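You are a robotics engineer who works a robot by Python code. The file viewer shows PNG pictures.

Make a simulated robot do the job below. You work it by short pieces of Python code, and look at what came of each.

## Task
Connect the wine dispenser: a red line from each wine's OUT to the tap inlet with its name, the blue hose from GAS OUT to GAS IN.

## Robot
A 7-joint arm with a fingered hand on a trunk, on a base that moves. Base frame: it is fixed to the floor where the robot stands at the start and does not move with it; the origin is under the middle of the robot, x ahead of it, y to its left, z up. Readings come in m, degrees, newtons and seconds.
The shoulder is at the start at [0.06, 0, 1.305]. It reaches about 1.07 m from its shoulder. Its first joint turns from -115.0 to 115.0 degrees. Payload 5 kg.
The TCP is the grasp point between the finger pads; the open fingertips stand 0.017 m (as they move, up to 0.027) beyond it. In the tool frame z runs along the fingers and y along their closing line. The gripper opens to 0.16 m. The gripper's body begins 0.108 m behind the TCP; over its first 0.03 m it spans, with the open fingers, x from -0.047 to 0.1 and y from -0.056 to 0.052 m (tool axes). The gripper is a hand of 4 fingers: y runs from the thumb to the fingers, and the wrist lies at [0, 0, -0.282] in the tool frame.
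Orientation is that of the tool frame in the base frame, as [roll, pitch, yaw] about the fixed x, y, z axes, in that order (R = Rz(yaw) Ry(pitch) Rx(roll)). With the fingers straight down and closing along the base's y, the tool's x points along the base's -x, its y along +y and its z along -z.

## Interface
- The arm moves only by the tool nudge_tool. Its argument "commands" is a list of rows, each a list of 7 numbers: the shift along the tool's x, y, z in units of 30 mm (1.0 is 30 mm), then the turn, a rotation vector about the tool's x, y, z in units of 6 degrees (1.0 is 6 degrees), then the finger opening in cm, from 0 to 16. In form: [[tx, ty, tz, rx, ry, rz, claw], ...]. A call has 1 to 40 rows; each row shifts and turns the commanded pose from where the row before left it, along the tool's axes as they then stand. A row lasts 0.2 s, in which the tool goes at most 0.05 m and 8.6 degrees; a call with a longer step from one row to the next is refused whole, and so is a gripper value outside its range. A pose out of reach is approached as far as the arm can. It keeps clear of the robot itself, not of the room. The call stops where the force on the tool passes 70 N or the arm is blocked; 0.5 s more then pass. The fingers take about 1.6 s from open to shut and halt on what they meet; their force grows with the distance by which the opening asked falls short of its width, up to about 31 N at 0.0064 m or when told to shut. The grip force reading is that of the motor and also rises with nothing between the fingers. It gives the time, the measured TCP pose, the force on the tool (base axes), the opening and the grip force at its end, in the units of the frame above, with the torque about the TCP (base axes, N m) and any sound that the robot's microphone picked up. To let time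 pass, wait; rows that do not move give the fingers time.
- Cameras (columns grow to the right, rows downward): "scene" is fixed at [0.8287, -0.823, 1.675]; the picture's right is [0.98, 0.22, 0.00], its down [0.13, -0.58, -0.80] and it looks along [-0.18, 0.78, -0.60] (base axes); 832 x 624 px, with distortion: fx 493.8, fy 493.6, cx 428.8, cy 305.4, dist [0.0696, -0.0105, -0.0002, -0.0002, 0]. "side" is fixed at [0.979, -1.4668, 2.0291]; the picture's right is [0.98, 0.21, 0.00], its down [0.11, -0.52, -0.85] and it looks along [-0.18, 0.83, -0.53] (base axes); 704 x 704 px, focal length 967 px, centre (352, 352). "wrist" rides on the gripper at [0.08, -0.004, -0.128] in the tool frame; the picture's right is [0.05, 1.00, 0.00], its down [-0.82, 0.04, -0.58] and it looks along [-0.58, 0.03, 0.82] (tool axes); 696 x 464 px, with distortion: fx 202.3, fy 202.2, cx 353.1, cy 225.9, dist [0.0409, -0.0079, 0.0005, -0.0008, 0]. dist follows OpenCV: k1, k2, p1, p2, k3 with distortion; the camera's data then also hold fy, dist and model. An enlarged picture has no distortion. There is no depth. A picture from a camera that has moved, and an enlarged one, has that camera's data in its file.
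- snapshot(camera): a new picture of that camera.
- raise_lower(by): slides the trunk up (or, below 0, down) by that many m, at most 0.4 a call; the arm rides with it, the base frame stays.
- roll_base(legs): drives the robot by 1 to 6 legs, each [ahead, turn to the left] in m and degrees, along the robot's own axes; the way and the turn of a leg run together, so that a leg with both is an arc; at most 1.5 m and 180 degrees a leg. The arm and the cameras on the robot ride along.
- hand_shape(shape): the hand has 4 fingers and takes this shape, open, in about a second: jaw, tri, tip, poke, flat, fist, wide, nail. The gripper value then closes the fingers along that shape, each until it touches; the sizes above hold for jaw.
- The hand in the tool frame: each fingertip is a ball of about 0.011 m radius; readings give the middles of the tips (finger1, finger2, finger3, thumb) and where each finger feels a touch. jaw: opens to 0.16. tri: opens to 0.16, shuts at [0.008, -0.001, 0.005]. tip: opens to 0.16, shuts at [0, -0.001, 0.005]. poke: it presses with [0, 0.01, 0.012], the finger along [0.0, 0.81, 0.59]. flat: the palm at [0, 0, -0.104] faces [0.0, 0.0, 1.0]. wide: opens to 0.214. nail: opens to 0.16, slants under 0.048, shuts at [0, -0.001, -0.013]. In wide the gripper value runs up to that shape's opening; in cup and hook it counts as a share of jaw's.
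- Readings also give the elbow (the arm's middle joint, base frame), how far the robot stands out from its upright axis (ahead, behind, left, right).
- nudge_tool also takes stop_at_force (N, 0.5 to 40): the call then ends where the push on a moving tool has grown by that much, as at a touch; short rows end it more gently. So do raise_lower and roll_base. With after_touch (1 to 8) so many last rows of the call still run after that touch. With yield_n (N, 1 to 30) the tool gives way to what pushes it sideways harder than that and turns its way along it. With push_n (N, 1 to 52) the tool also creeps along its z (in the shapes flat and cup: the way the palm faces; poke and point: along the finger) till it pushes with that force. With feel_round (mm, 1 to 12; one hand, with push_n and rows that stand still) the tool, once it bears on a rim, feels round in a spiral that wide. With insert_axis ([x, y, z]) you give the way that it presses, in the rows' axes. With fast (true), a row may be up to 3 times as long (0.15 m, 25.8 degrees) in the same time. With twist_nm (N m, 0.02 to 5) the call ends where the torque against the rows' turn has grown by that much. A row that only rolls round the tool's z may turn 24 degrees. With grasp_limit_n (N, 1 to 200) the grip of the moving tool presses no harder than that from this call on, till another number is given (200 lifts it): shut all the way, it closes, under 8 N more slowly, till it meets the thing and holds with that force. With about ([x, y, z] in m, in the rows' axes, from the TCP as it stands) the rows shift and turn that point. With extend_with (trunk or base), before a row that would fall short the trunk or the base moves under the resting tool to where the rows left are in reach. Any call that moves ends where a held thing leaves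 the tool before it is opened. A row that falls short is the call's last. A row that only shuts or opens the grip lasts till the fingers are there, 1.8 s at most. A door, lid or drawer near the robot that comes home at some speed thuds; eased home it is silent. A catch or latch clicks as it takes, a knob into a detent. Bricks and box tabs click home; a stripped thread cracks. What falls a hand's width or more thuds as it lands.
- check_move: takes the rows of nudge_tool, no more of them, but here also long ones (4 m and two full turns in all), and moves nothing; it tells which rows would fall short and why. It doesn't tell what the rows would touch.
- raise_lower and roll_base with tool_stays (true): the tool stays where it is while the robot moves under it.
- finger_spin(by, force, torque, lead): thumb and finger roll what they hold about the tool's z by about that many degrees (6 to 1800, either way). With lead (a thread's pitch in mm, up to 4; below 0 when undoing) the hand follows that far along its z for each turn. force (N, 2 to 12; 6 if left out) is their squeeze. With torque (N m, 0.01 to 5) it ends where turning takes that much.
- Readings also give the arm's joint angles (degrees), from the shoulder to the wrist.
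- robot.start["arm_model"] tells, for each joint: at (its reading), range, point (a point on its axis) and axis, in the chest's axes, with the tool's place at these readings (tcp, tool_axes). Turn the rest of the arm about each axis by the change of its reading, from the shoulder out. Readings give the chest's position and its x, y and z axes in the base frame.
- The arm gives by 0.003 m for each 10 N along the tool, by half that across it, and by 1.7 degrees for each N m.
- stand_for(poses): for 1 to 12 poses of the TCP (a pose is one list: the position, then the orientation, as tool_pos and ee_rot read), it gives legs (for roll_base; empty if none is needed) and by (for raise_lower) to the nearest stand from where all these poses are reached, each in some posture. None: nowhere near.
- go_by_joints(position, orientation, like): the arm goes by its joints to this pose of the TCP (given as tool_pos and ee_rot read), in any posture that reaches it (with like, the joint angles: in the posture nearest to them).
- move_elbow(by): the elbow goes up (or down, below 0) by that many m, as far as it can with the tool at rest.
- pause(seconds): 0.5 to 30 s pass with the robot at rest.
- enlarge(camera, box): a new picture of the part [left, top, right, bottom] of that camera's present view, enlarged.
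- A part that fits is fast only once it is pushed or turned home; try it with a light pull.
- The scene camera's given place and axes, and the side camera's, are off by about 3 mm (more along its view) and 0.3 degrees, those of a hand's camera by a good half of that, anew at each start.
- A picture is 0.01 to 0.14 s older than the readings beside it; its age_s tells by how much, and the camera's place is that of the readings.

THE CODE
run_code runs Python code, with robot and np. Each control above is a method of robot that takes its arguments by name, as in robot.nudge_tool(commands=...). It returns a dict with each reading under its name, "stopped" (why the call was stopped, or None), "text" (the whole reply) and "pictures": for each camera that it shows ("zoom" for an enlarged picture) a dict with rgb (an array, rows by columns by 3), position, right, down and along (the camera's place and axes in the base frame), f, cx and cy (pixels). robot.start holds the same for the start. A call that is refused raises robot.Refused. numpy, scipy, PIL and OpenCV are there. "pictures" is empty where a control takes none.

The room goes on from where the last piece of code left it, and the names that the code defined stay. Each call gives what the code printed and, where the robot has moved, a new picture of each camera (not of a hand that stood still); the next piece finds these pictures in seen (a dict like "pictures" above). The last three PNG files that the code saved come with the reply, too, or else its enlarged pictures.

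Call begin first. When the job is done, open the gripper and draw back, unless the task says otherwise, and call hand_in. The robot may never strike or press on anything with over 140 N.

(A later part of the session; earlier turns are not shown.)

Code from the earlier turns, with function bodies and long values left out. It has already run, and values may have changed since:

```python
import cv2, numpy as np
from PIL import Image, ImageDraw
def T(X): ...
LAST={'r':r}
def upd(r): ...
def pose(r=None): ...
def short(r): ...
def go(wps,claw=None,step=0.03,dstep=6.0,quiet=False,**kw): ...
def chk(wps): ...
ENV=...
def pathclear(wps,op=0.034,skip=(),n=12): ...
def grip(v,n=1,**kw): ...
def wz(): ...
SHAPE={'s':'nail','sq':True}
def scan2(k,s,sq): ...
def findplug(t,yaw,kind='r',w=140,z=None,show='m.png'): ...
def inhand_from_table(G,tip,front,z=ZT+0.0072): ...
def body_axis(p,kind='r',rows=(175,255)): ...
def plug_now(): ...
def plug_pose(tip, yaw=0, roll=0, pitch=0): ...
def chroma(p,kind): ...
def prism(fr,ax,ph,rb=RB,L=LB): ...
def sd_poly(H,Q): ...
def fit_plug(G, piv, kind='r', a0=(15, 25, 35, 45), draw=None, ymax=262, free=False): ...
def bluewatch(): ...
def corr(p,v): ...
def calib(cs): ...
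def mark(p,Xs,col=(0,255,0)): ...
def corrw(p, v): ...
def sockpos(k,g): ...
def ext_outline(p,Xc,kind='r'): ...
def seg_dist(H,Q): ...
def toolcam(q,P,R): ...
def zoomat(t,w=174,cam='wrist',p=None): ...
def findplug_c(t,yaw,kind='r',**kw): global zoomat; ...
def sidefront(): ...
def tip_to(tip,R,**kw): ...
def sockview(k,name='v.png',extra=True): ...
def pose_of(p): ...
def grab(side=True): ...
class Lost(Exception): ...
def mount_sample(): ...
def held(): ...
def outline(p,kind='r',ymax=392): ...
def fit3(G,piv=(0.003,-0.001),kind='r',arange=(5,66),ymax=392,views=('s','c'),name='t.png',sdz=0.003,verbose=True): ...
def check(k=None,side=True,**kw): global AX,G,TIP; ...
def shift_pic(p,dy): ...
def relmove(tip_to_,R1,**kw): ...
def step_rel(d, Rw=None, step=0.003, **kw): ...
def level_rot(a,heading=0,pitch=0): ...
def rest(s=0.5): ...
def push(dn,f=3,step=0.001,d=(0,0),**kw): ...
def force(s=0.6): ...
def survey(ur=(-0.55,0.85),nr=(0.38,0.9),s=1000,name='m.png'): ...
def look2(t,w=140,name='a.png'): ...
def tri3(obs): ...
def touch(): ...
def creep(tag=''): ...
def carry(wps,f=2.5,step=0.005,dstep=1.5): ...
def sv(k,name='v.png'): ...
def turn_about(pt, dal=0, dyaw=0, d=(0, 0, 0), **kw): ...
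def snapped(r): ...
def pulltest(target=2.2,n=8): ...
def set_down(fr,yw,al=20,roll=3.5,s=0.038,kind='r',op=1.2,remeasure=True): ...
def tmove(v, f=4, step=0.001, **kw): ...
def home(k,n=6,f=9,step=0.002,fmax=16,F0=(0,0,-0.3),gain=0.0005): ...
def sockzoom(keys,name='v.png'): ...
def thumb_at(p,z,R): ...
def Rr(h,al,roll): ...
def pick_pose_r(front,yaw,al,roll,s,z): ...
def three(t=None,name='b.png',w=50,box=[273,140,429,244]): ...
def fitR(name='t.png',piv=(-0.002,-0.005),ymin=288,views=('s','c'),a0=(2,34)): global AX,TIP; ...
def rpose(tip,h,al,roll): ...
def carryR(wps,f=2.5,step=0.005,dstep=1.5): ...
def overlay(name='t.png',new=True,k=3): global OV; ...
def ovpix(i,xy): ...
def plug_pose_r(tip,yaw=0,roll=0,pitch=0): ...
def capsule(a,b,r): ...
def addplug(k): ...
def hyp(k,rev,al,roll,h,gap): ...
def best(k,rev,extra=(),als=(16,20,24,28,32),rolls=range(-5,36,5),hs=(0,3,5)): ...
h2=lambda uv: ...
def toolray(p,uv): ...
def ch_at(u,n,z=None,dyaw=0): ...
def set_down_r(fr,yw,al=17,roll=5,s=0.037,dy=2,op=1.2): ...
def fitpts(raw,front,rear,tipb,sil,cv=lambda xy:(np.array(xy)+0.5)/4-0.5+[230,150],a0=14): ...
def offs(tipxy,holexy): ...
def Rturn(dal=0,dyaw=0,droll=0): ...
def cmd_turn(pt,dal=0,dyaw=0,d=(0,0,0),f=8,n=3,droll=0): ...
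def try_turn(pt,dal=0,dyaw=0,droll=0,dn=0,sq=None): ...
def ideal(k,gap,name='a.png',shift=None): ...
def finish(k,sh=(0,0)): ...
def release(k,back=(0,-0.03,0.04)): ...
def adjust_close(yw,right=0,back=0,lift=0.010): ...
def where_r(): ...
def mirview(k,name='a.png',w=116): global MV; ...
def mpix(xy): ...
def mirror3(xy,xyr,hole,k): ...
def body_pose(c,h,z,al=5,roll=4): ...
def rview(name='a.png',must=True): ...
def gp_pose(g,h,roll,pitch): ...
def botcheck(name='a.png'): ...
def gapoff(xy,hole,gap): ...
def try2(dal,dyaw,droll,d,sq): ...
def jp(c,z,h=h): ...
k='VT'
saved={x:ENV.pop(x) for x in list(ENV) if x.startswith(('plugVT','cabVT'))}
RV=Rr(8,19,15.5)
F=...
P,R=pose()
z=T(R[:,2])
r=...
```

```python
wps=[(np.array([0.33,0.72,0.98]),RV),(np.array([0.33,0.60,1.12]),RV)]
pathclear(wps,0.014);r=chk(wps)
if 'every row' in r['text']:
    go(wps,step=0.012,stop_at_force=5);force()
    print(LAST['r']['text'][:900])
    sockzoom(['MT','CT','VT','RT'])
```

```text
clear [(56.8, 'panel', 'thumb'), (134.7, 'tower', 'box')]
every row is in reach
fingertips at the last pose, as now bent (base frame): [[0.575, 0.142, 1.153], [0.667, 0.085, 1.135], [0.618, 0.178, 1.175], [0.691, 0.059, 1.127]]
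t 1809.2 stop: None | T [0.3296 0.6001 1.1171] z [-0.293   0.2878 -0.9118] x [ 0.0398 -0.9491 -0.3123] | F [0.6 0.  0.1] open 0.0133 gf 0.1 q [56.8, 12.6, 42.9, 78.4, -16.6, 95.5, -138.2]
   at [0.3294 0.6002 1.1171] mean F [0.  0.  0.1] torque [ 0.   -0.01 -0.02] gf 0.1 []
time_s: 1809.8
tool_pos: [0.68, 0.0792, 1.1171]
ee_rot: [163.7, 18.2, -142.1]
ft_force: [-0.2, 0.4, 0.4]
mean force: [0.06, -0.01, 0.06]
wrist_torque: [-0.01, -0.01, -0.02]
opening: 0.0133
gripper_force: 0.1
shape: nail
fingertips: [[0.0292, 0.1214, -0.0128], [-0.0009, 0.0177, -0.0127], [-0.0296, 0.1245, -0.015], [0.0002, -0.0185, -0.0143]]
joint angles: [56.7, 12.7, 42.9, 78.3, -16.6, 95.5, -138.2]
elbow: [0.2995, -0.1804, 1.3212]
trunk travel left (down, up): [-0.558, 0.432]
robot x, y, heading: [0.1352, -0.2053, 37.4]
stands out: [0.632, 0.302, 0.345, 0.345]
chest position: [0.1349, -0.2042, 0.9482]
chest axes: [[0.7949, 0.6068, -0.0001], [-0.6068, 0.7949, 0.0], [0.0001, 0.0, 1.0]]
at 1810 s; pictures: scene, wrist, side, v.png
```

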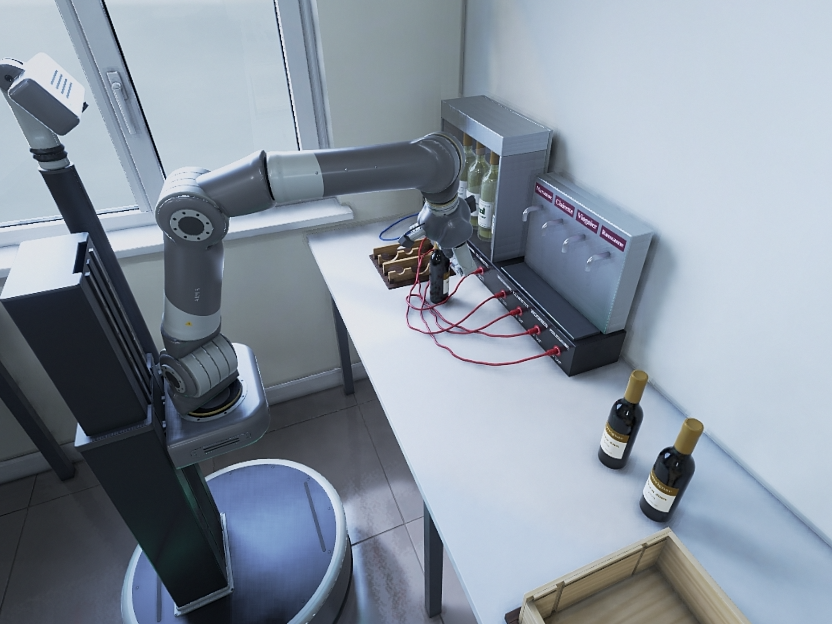

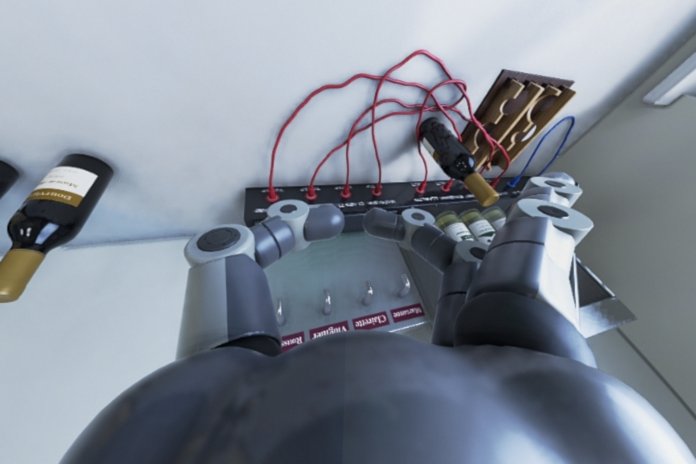

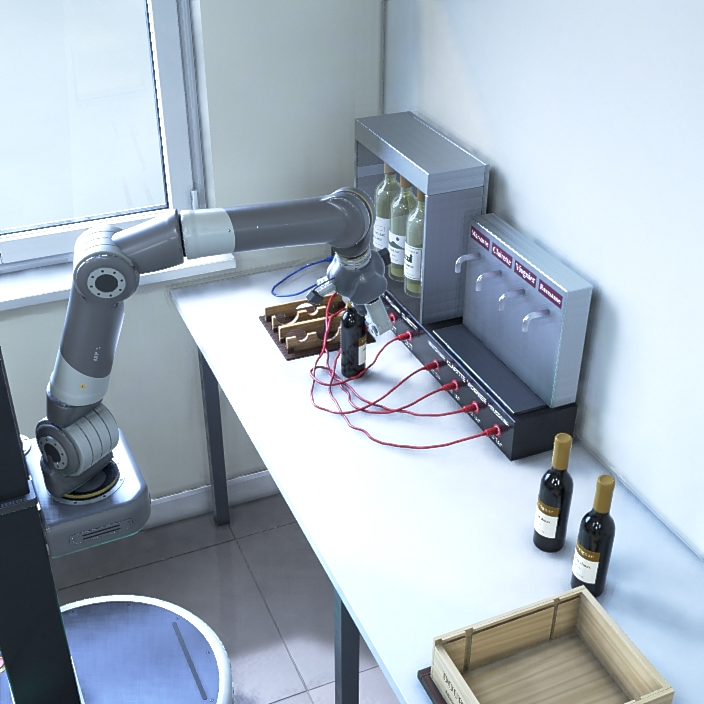

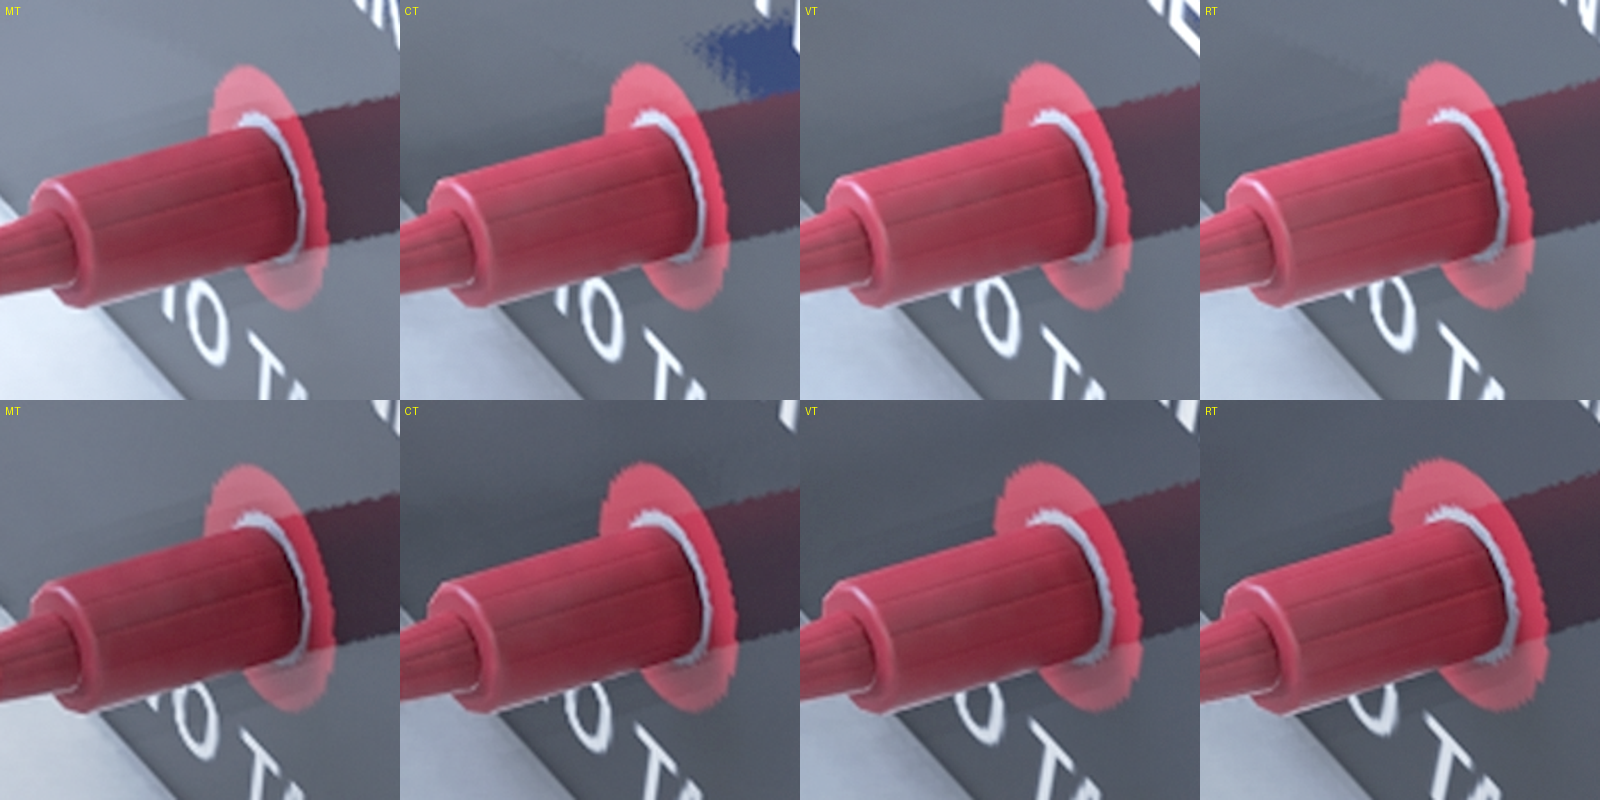

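```python
r=robot.enlarge(camera='wrist',box=[250,20,580,240]);I=Image.fromarray(r['pictures']['zoom']['rgb']).rotate(180);I=I.resize((I.width*2,I.height*2),Image.BICUBIC);I.save('w.png')
grip(10,1)
r=upd(robot.raise_lower(by=0.25));short(r)
sockzoom(['GO','GI','VO'],'a.png');sockzoom(['MO','RO','CO'],'b.png')
```

```text
t 1811.0 stop: None | T [0.3294 0.6002 1.1171] z [-0.2935  0.2873 -0.9118] x [ 0.0414 -0.9491 -0.3123] | F [ 0.3 -0.3 -0.2] open 0.0978 gf 0.0 q [56.7, 12.7, 42.9, 78.3, -16.6, 95.5, -138.2]
    mean force: [0.3, 0.06, 0.09]
t 1814.7 stop: None | T [0.3294 0.6006 1.3678] z [-0.2935  0.2873 -0.9118] x [ 0.0414 -0.9491 -0.3123] | F [-0.6 -0.   0.8] open 0.0978 gf 0.0 q [58.0, 13.0, 44.7, 78.1, -17.3, 95.6, -137.8]
at 1815 s; pictures: scene, wrist, side, w.png, a.png, b.png
```

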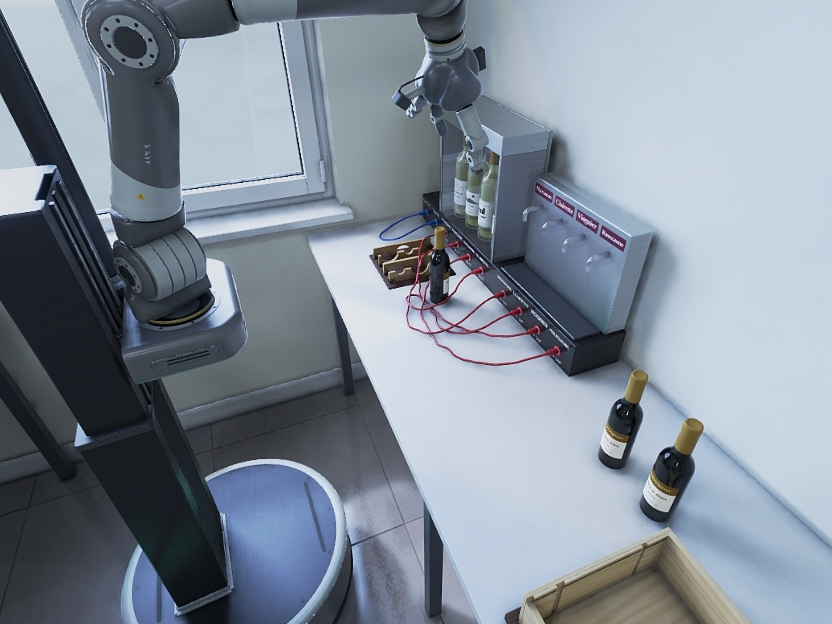

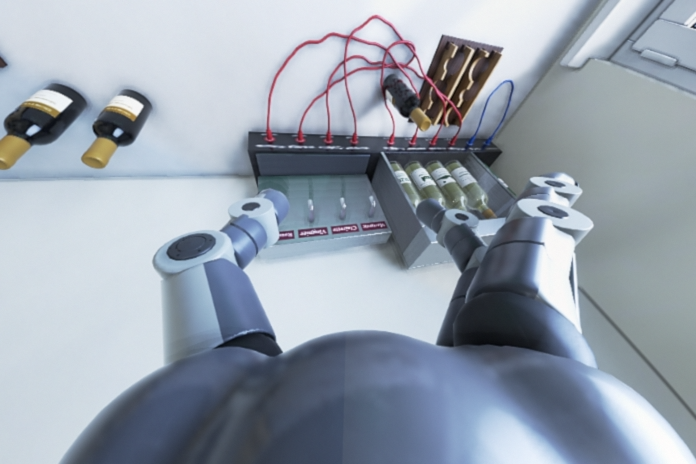

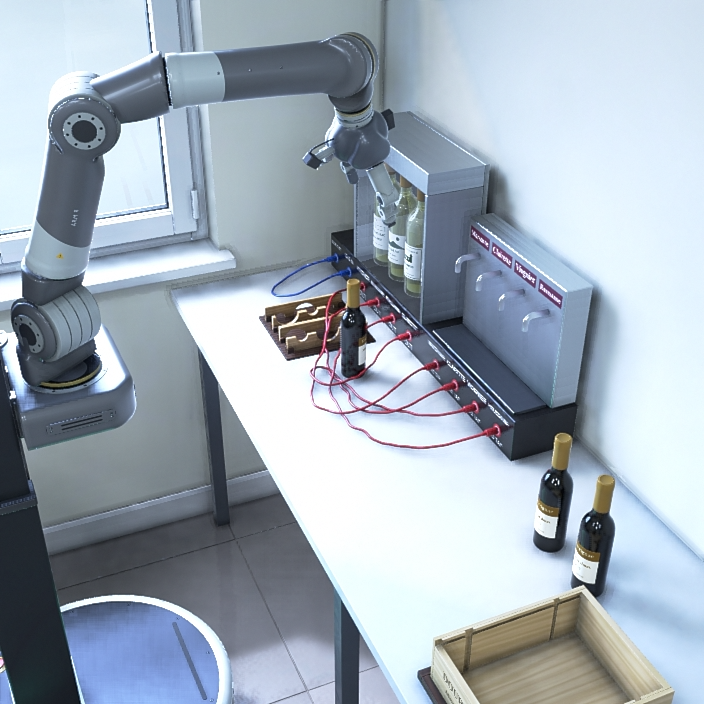

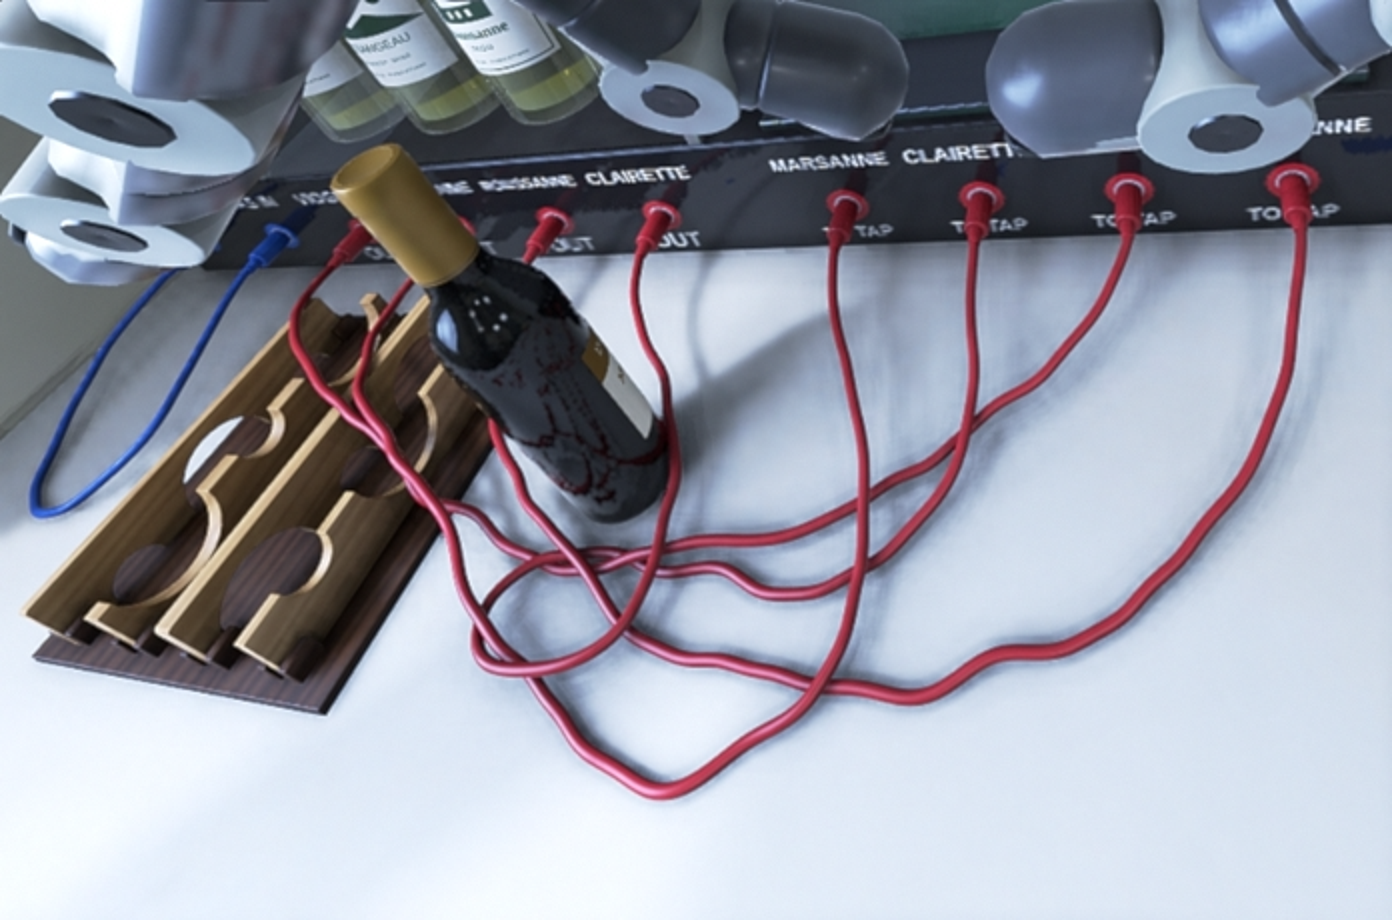

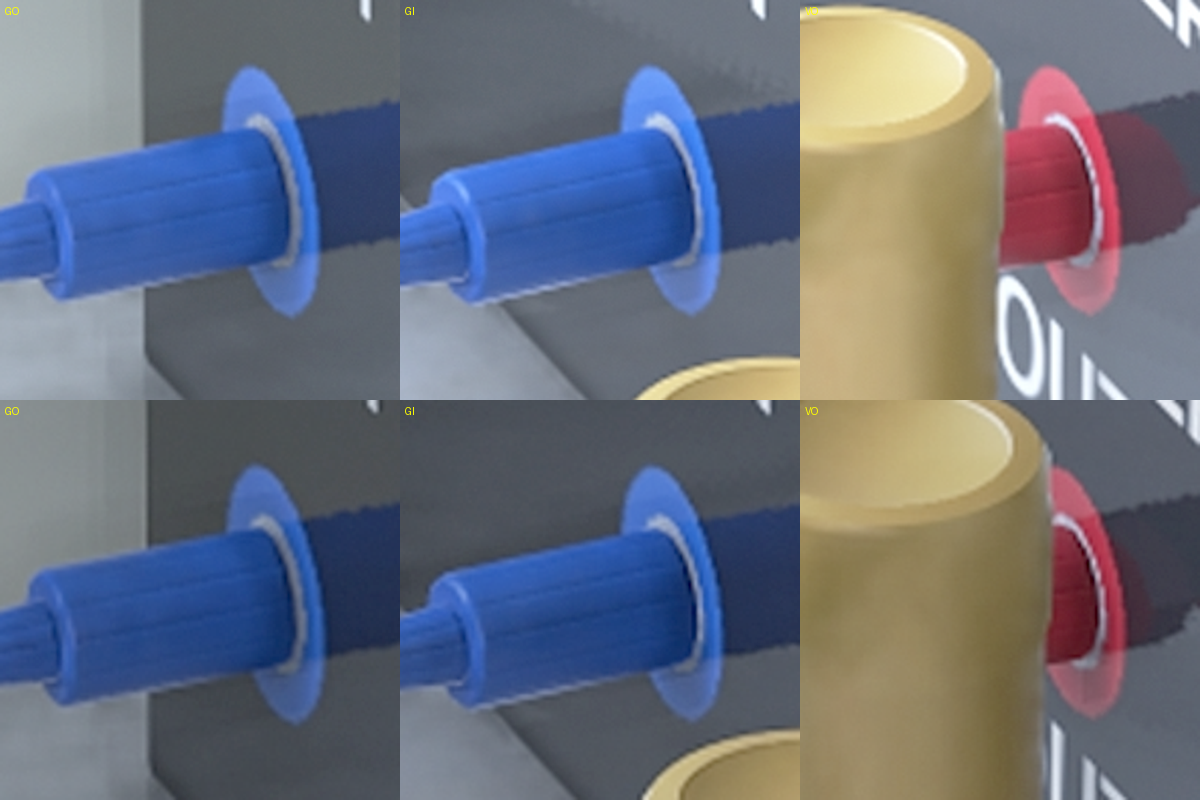

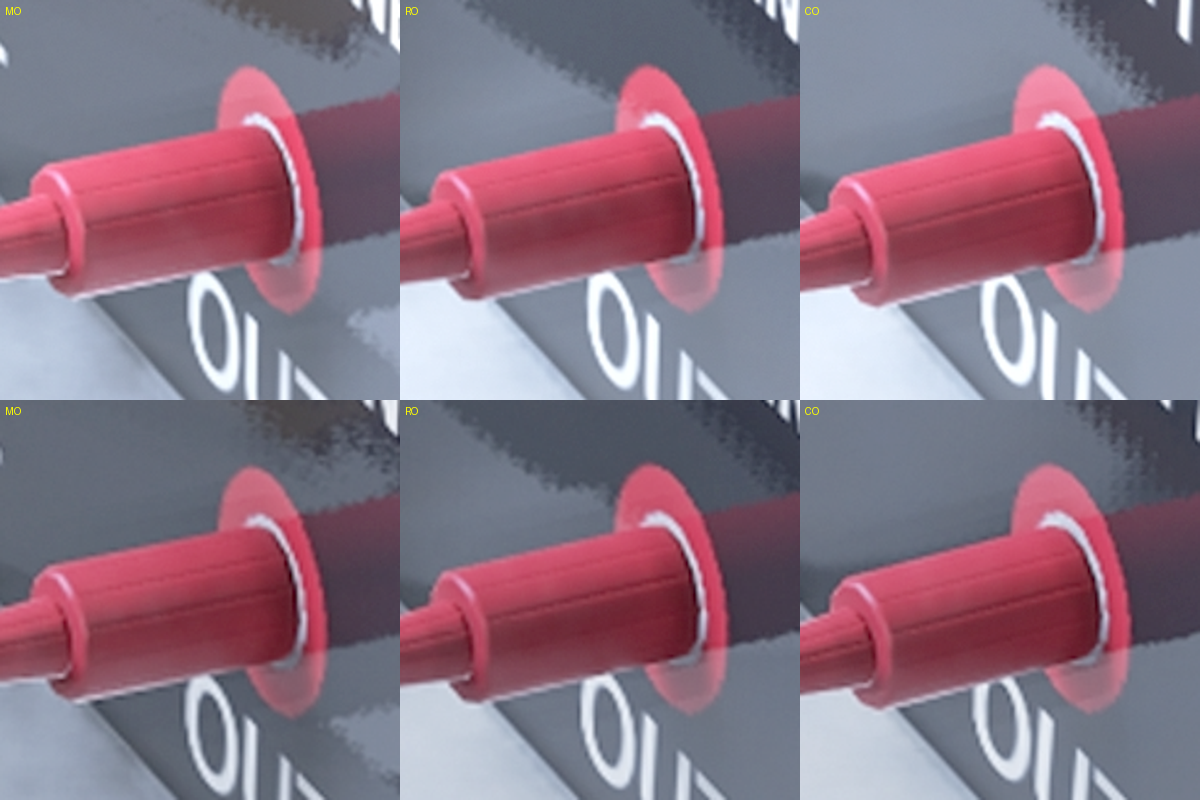

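```python
def big(cam,box,name,rot=0,s=1.5):
    r=robot.enlarge(camera=cam,box=box);I=Image.fromarray(r['pictures']['zoom']['rgb'])
    if rot: I=I.rotate(rot)
    I=I.resize((int(I.width*s),int(I.height*s)),Image.BICUBIC);I.save(name)
big('side',[295,280,435,425],'a.png')
big('wrist',[340,25,490,150],'b.png',180,1.8)
big('wrist',[255,110,505,175],'c.png',180,2.2)
```

```text
at 1815 s; pictures: a.png, b.png, c.png
```

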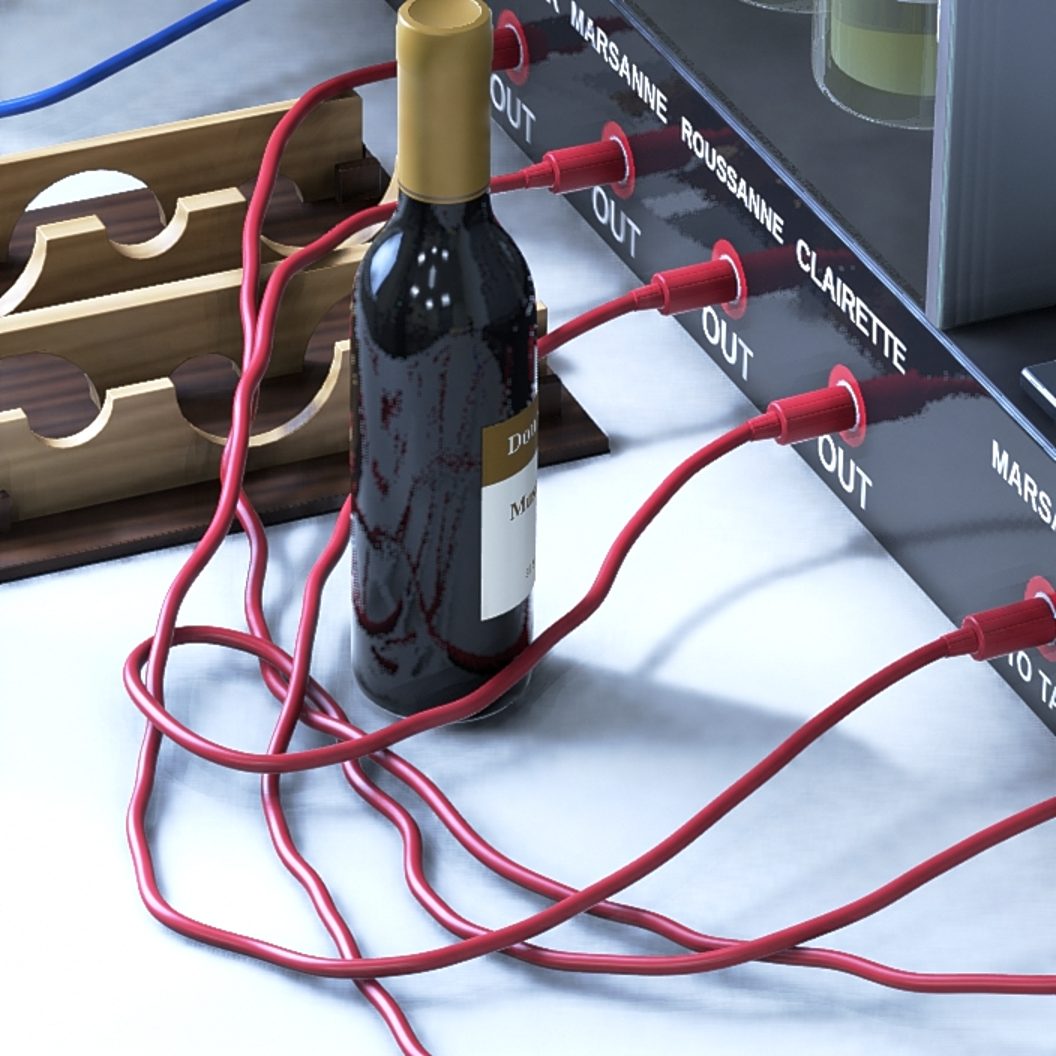

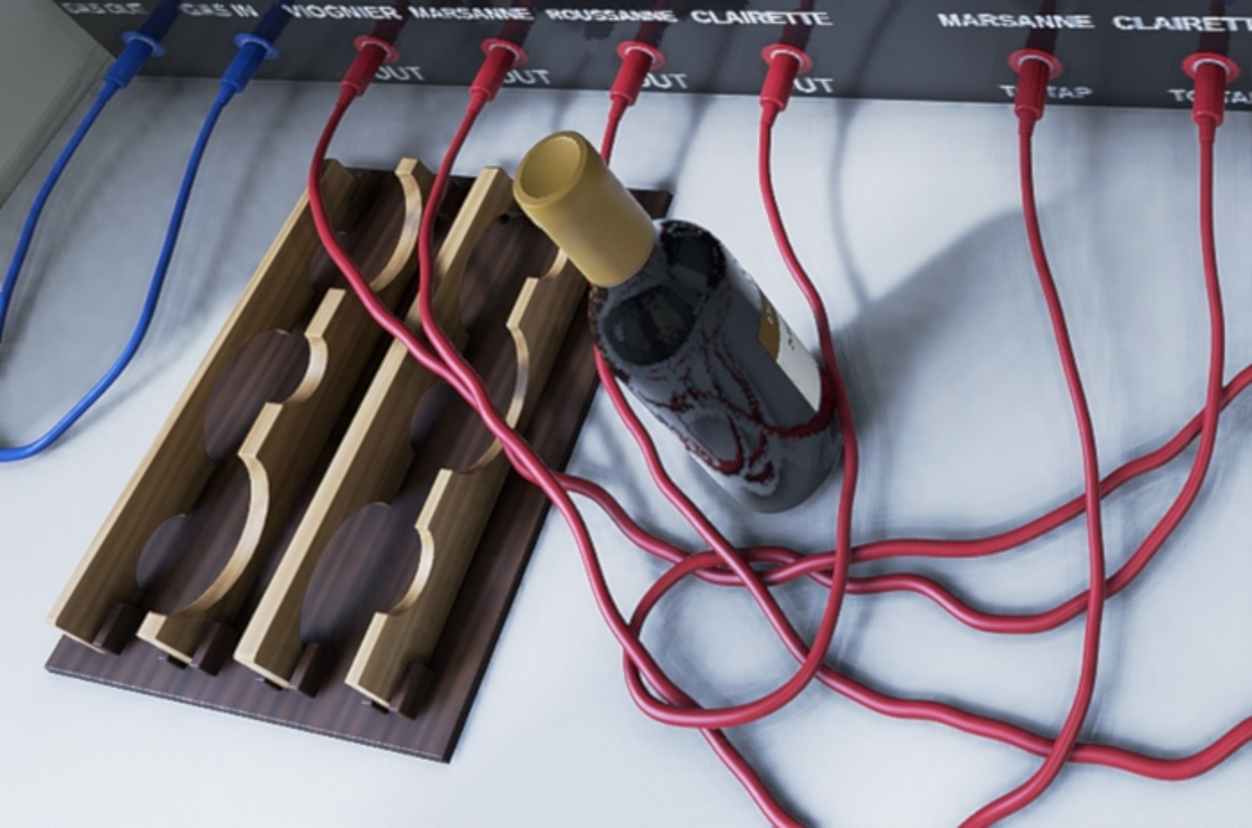

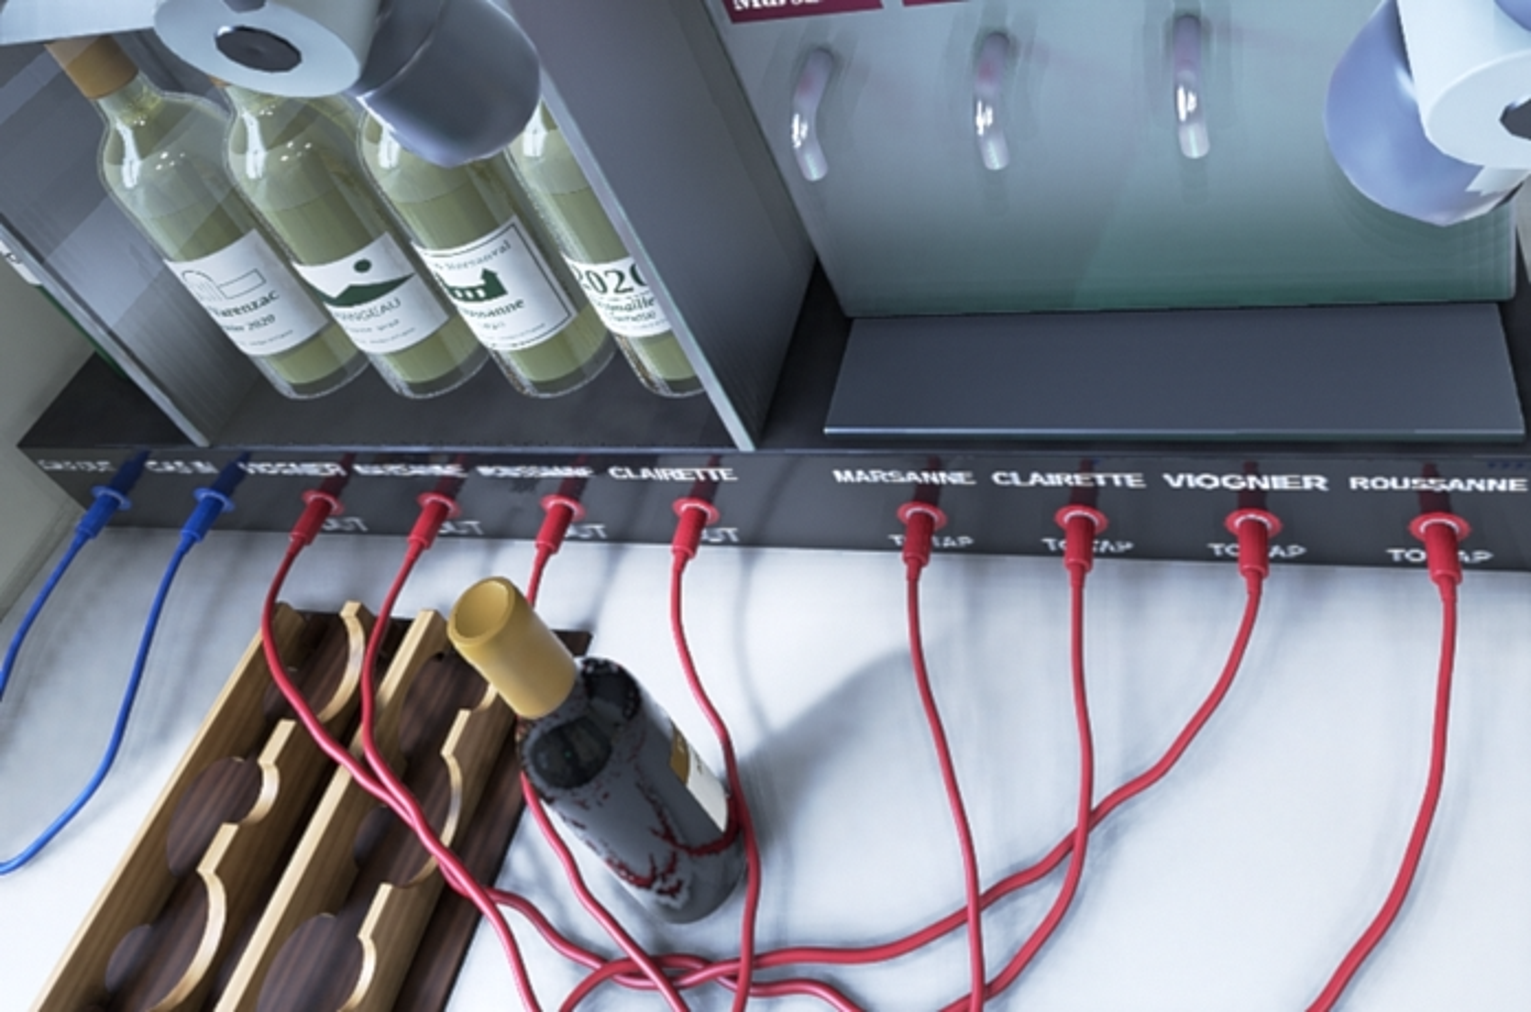

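```python
r=upd(robot.pause(seconds=5));print([l for l in r['text'].split('\n') if l.startswith(('sound','touch','mean','opening'))])
a=robot.start['pictures']['side']['rgb'];b=robot.snapshot(camera='side')['pictures']['side']['rgb']
box=(160,100,704,704)
ims=[Image.fromarray(x).crop(box).resize((816,906),Image.BICUBIC) for x in (a,b)]
W=Image.new('RGB',(1632,906));W.paste(ims[0],(0,0));W.paste(ims[1],(816,0));W.save('a.png')
Image.blend(ims[0],ims[1],0.5).resize((1224,1359),Image.BICUBIC).save('b.png')
```

```text
['mean force: [-0.04, -0.03, -0.03]', 'opening: 0.0978']
at 1820 s; pictures: scene, wrist, side, a.png, b.png
```

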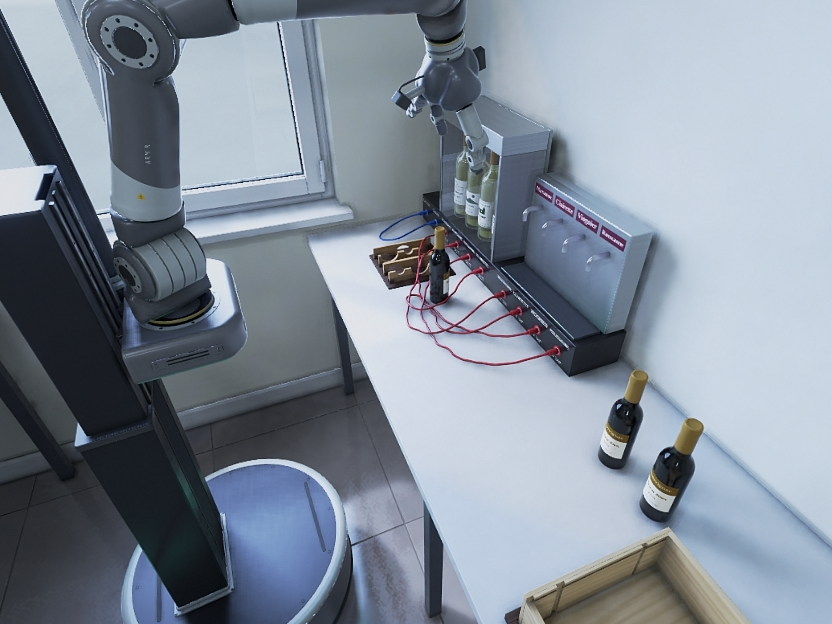

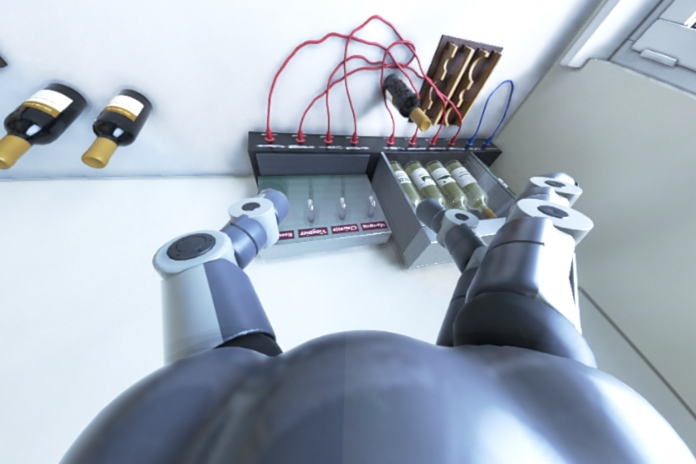

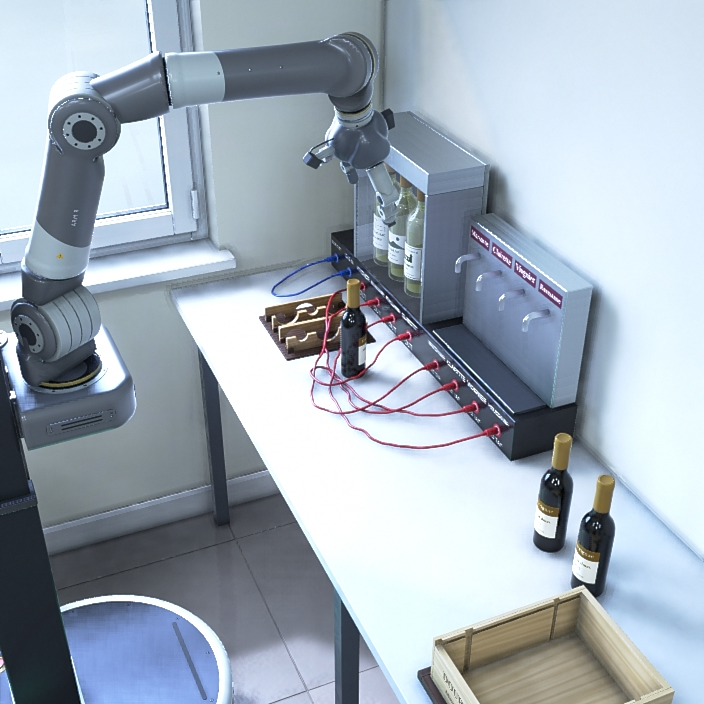

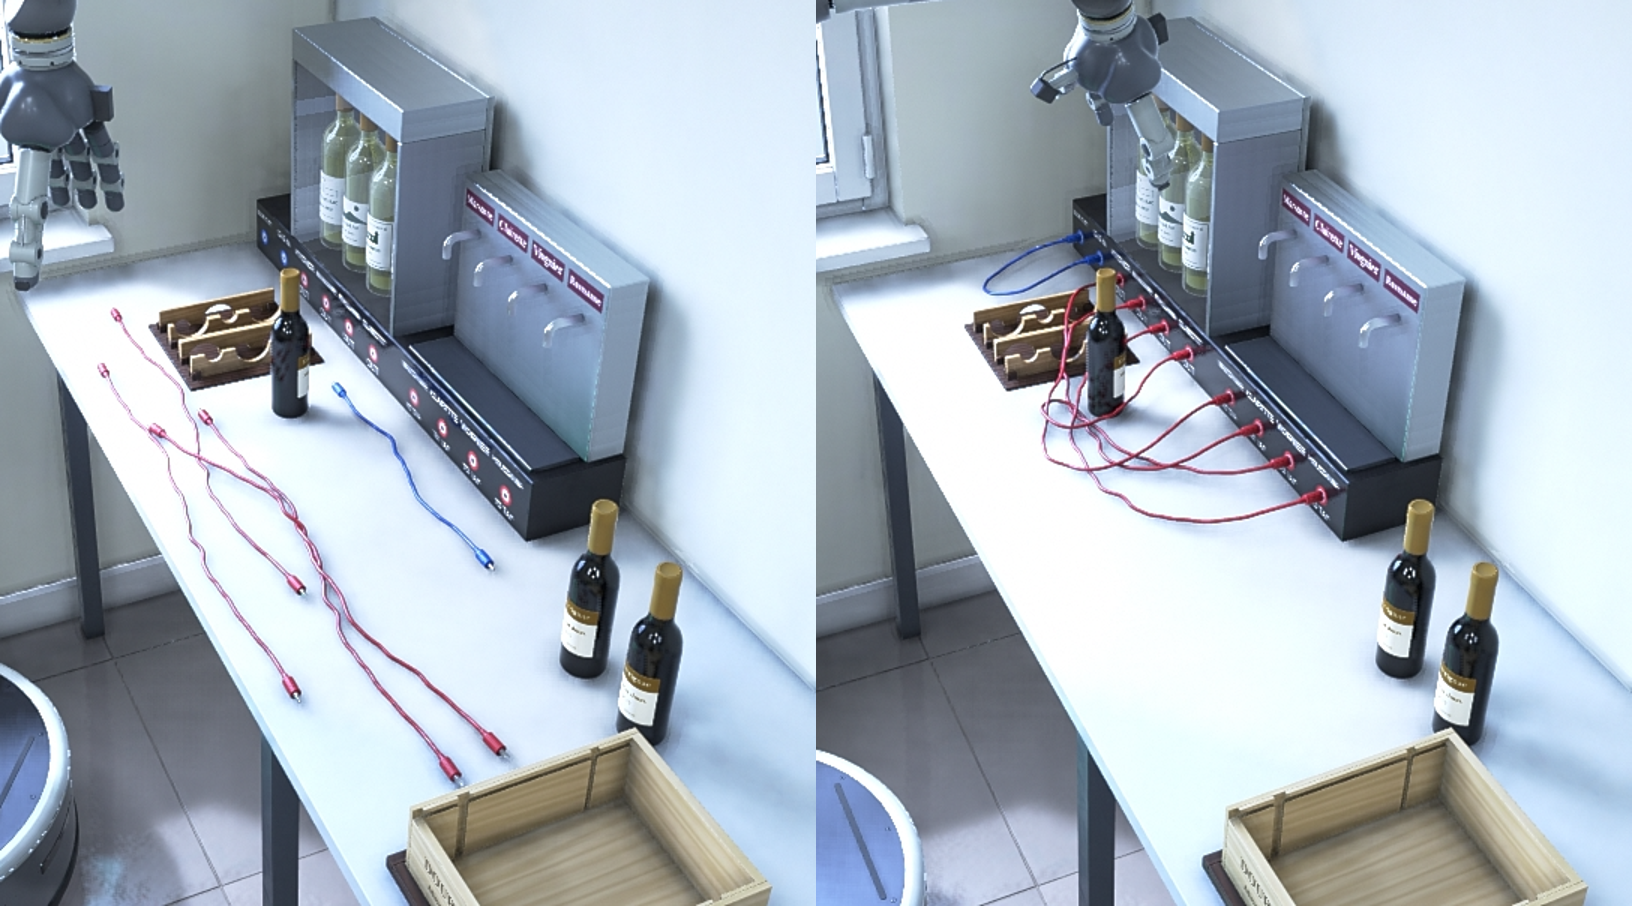

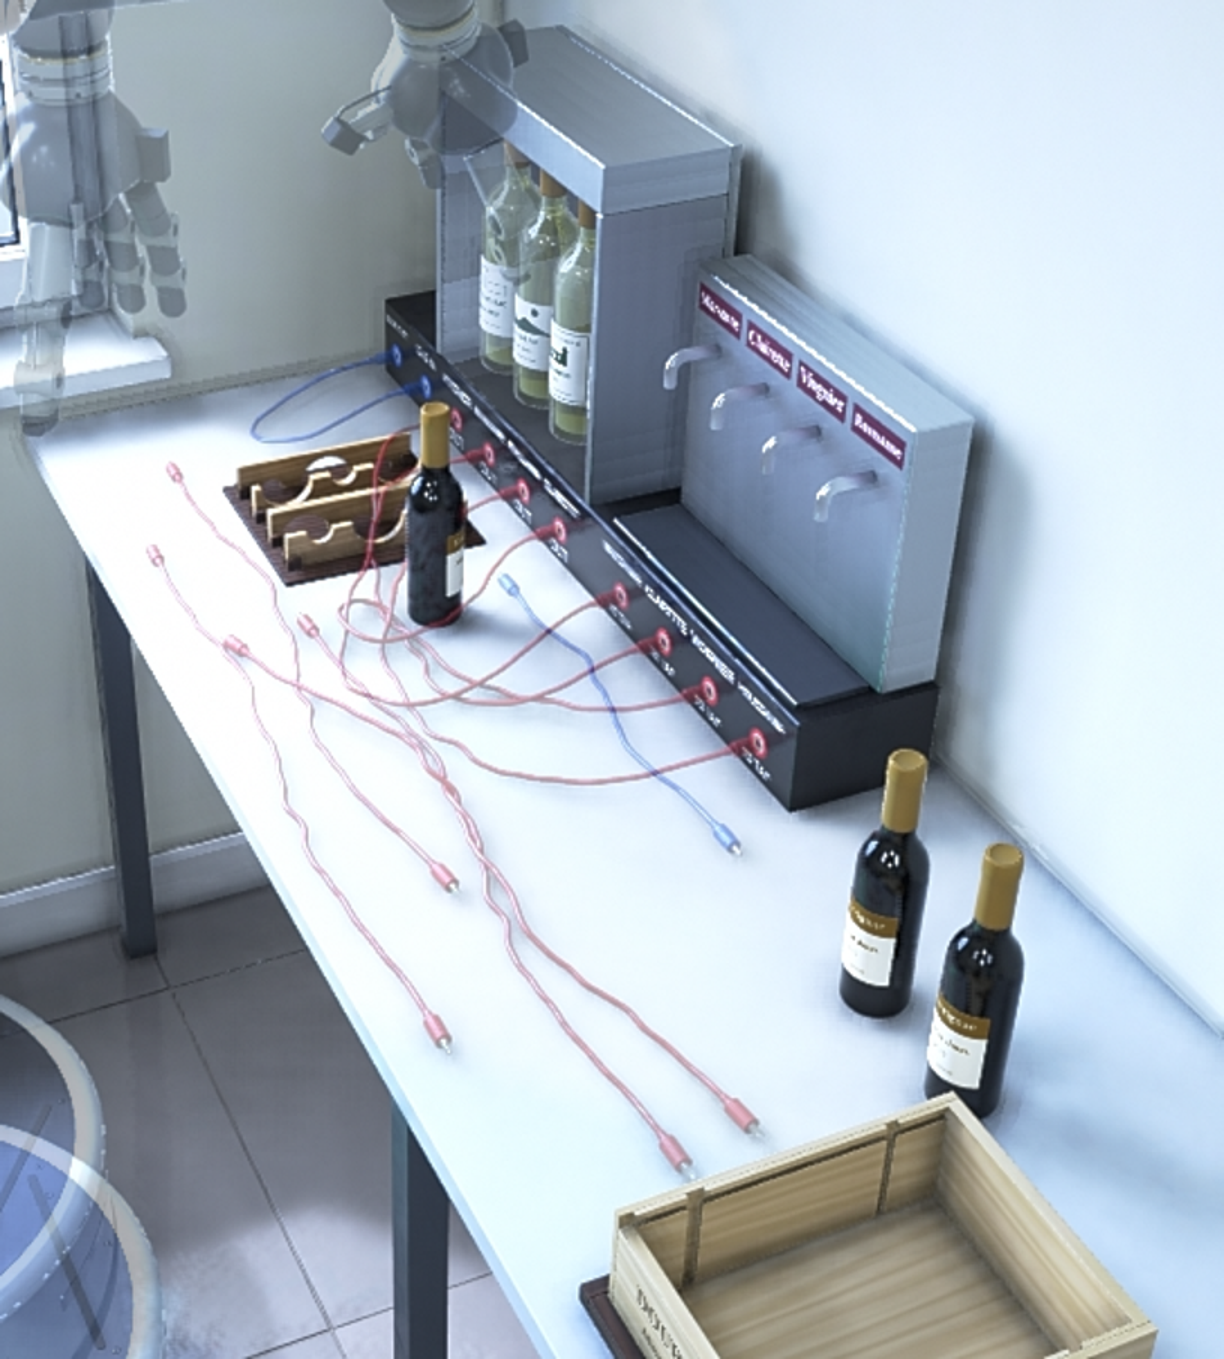

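Request:
hand_in()

```text
Handed in.
```

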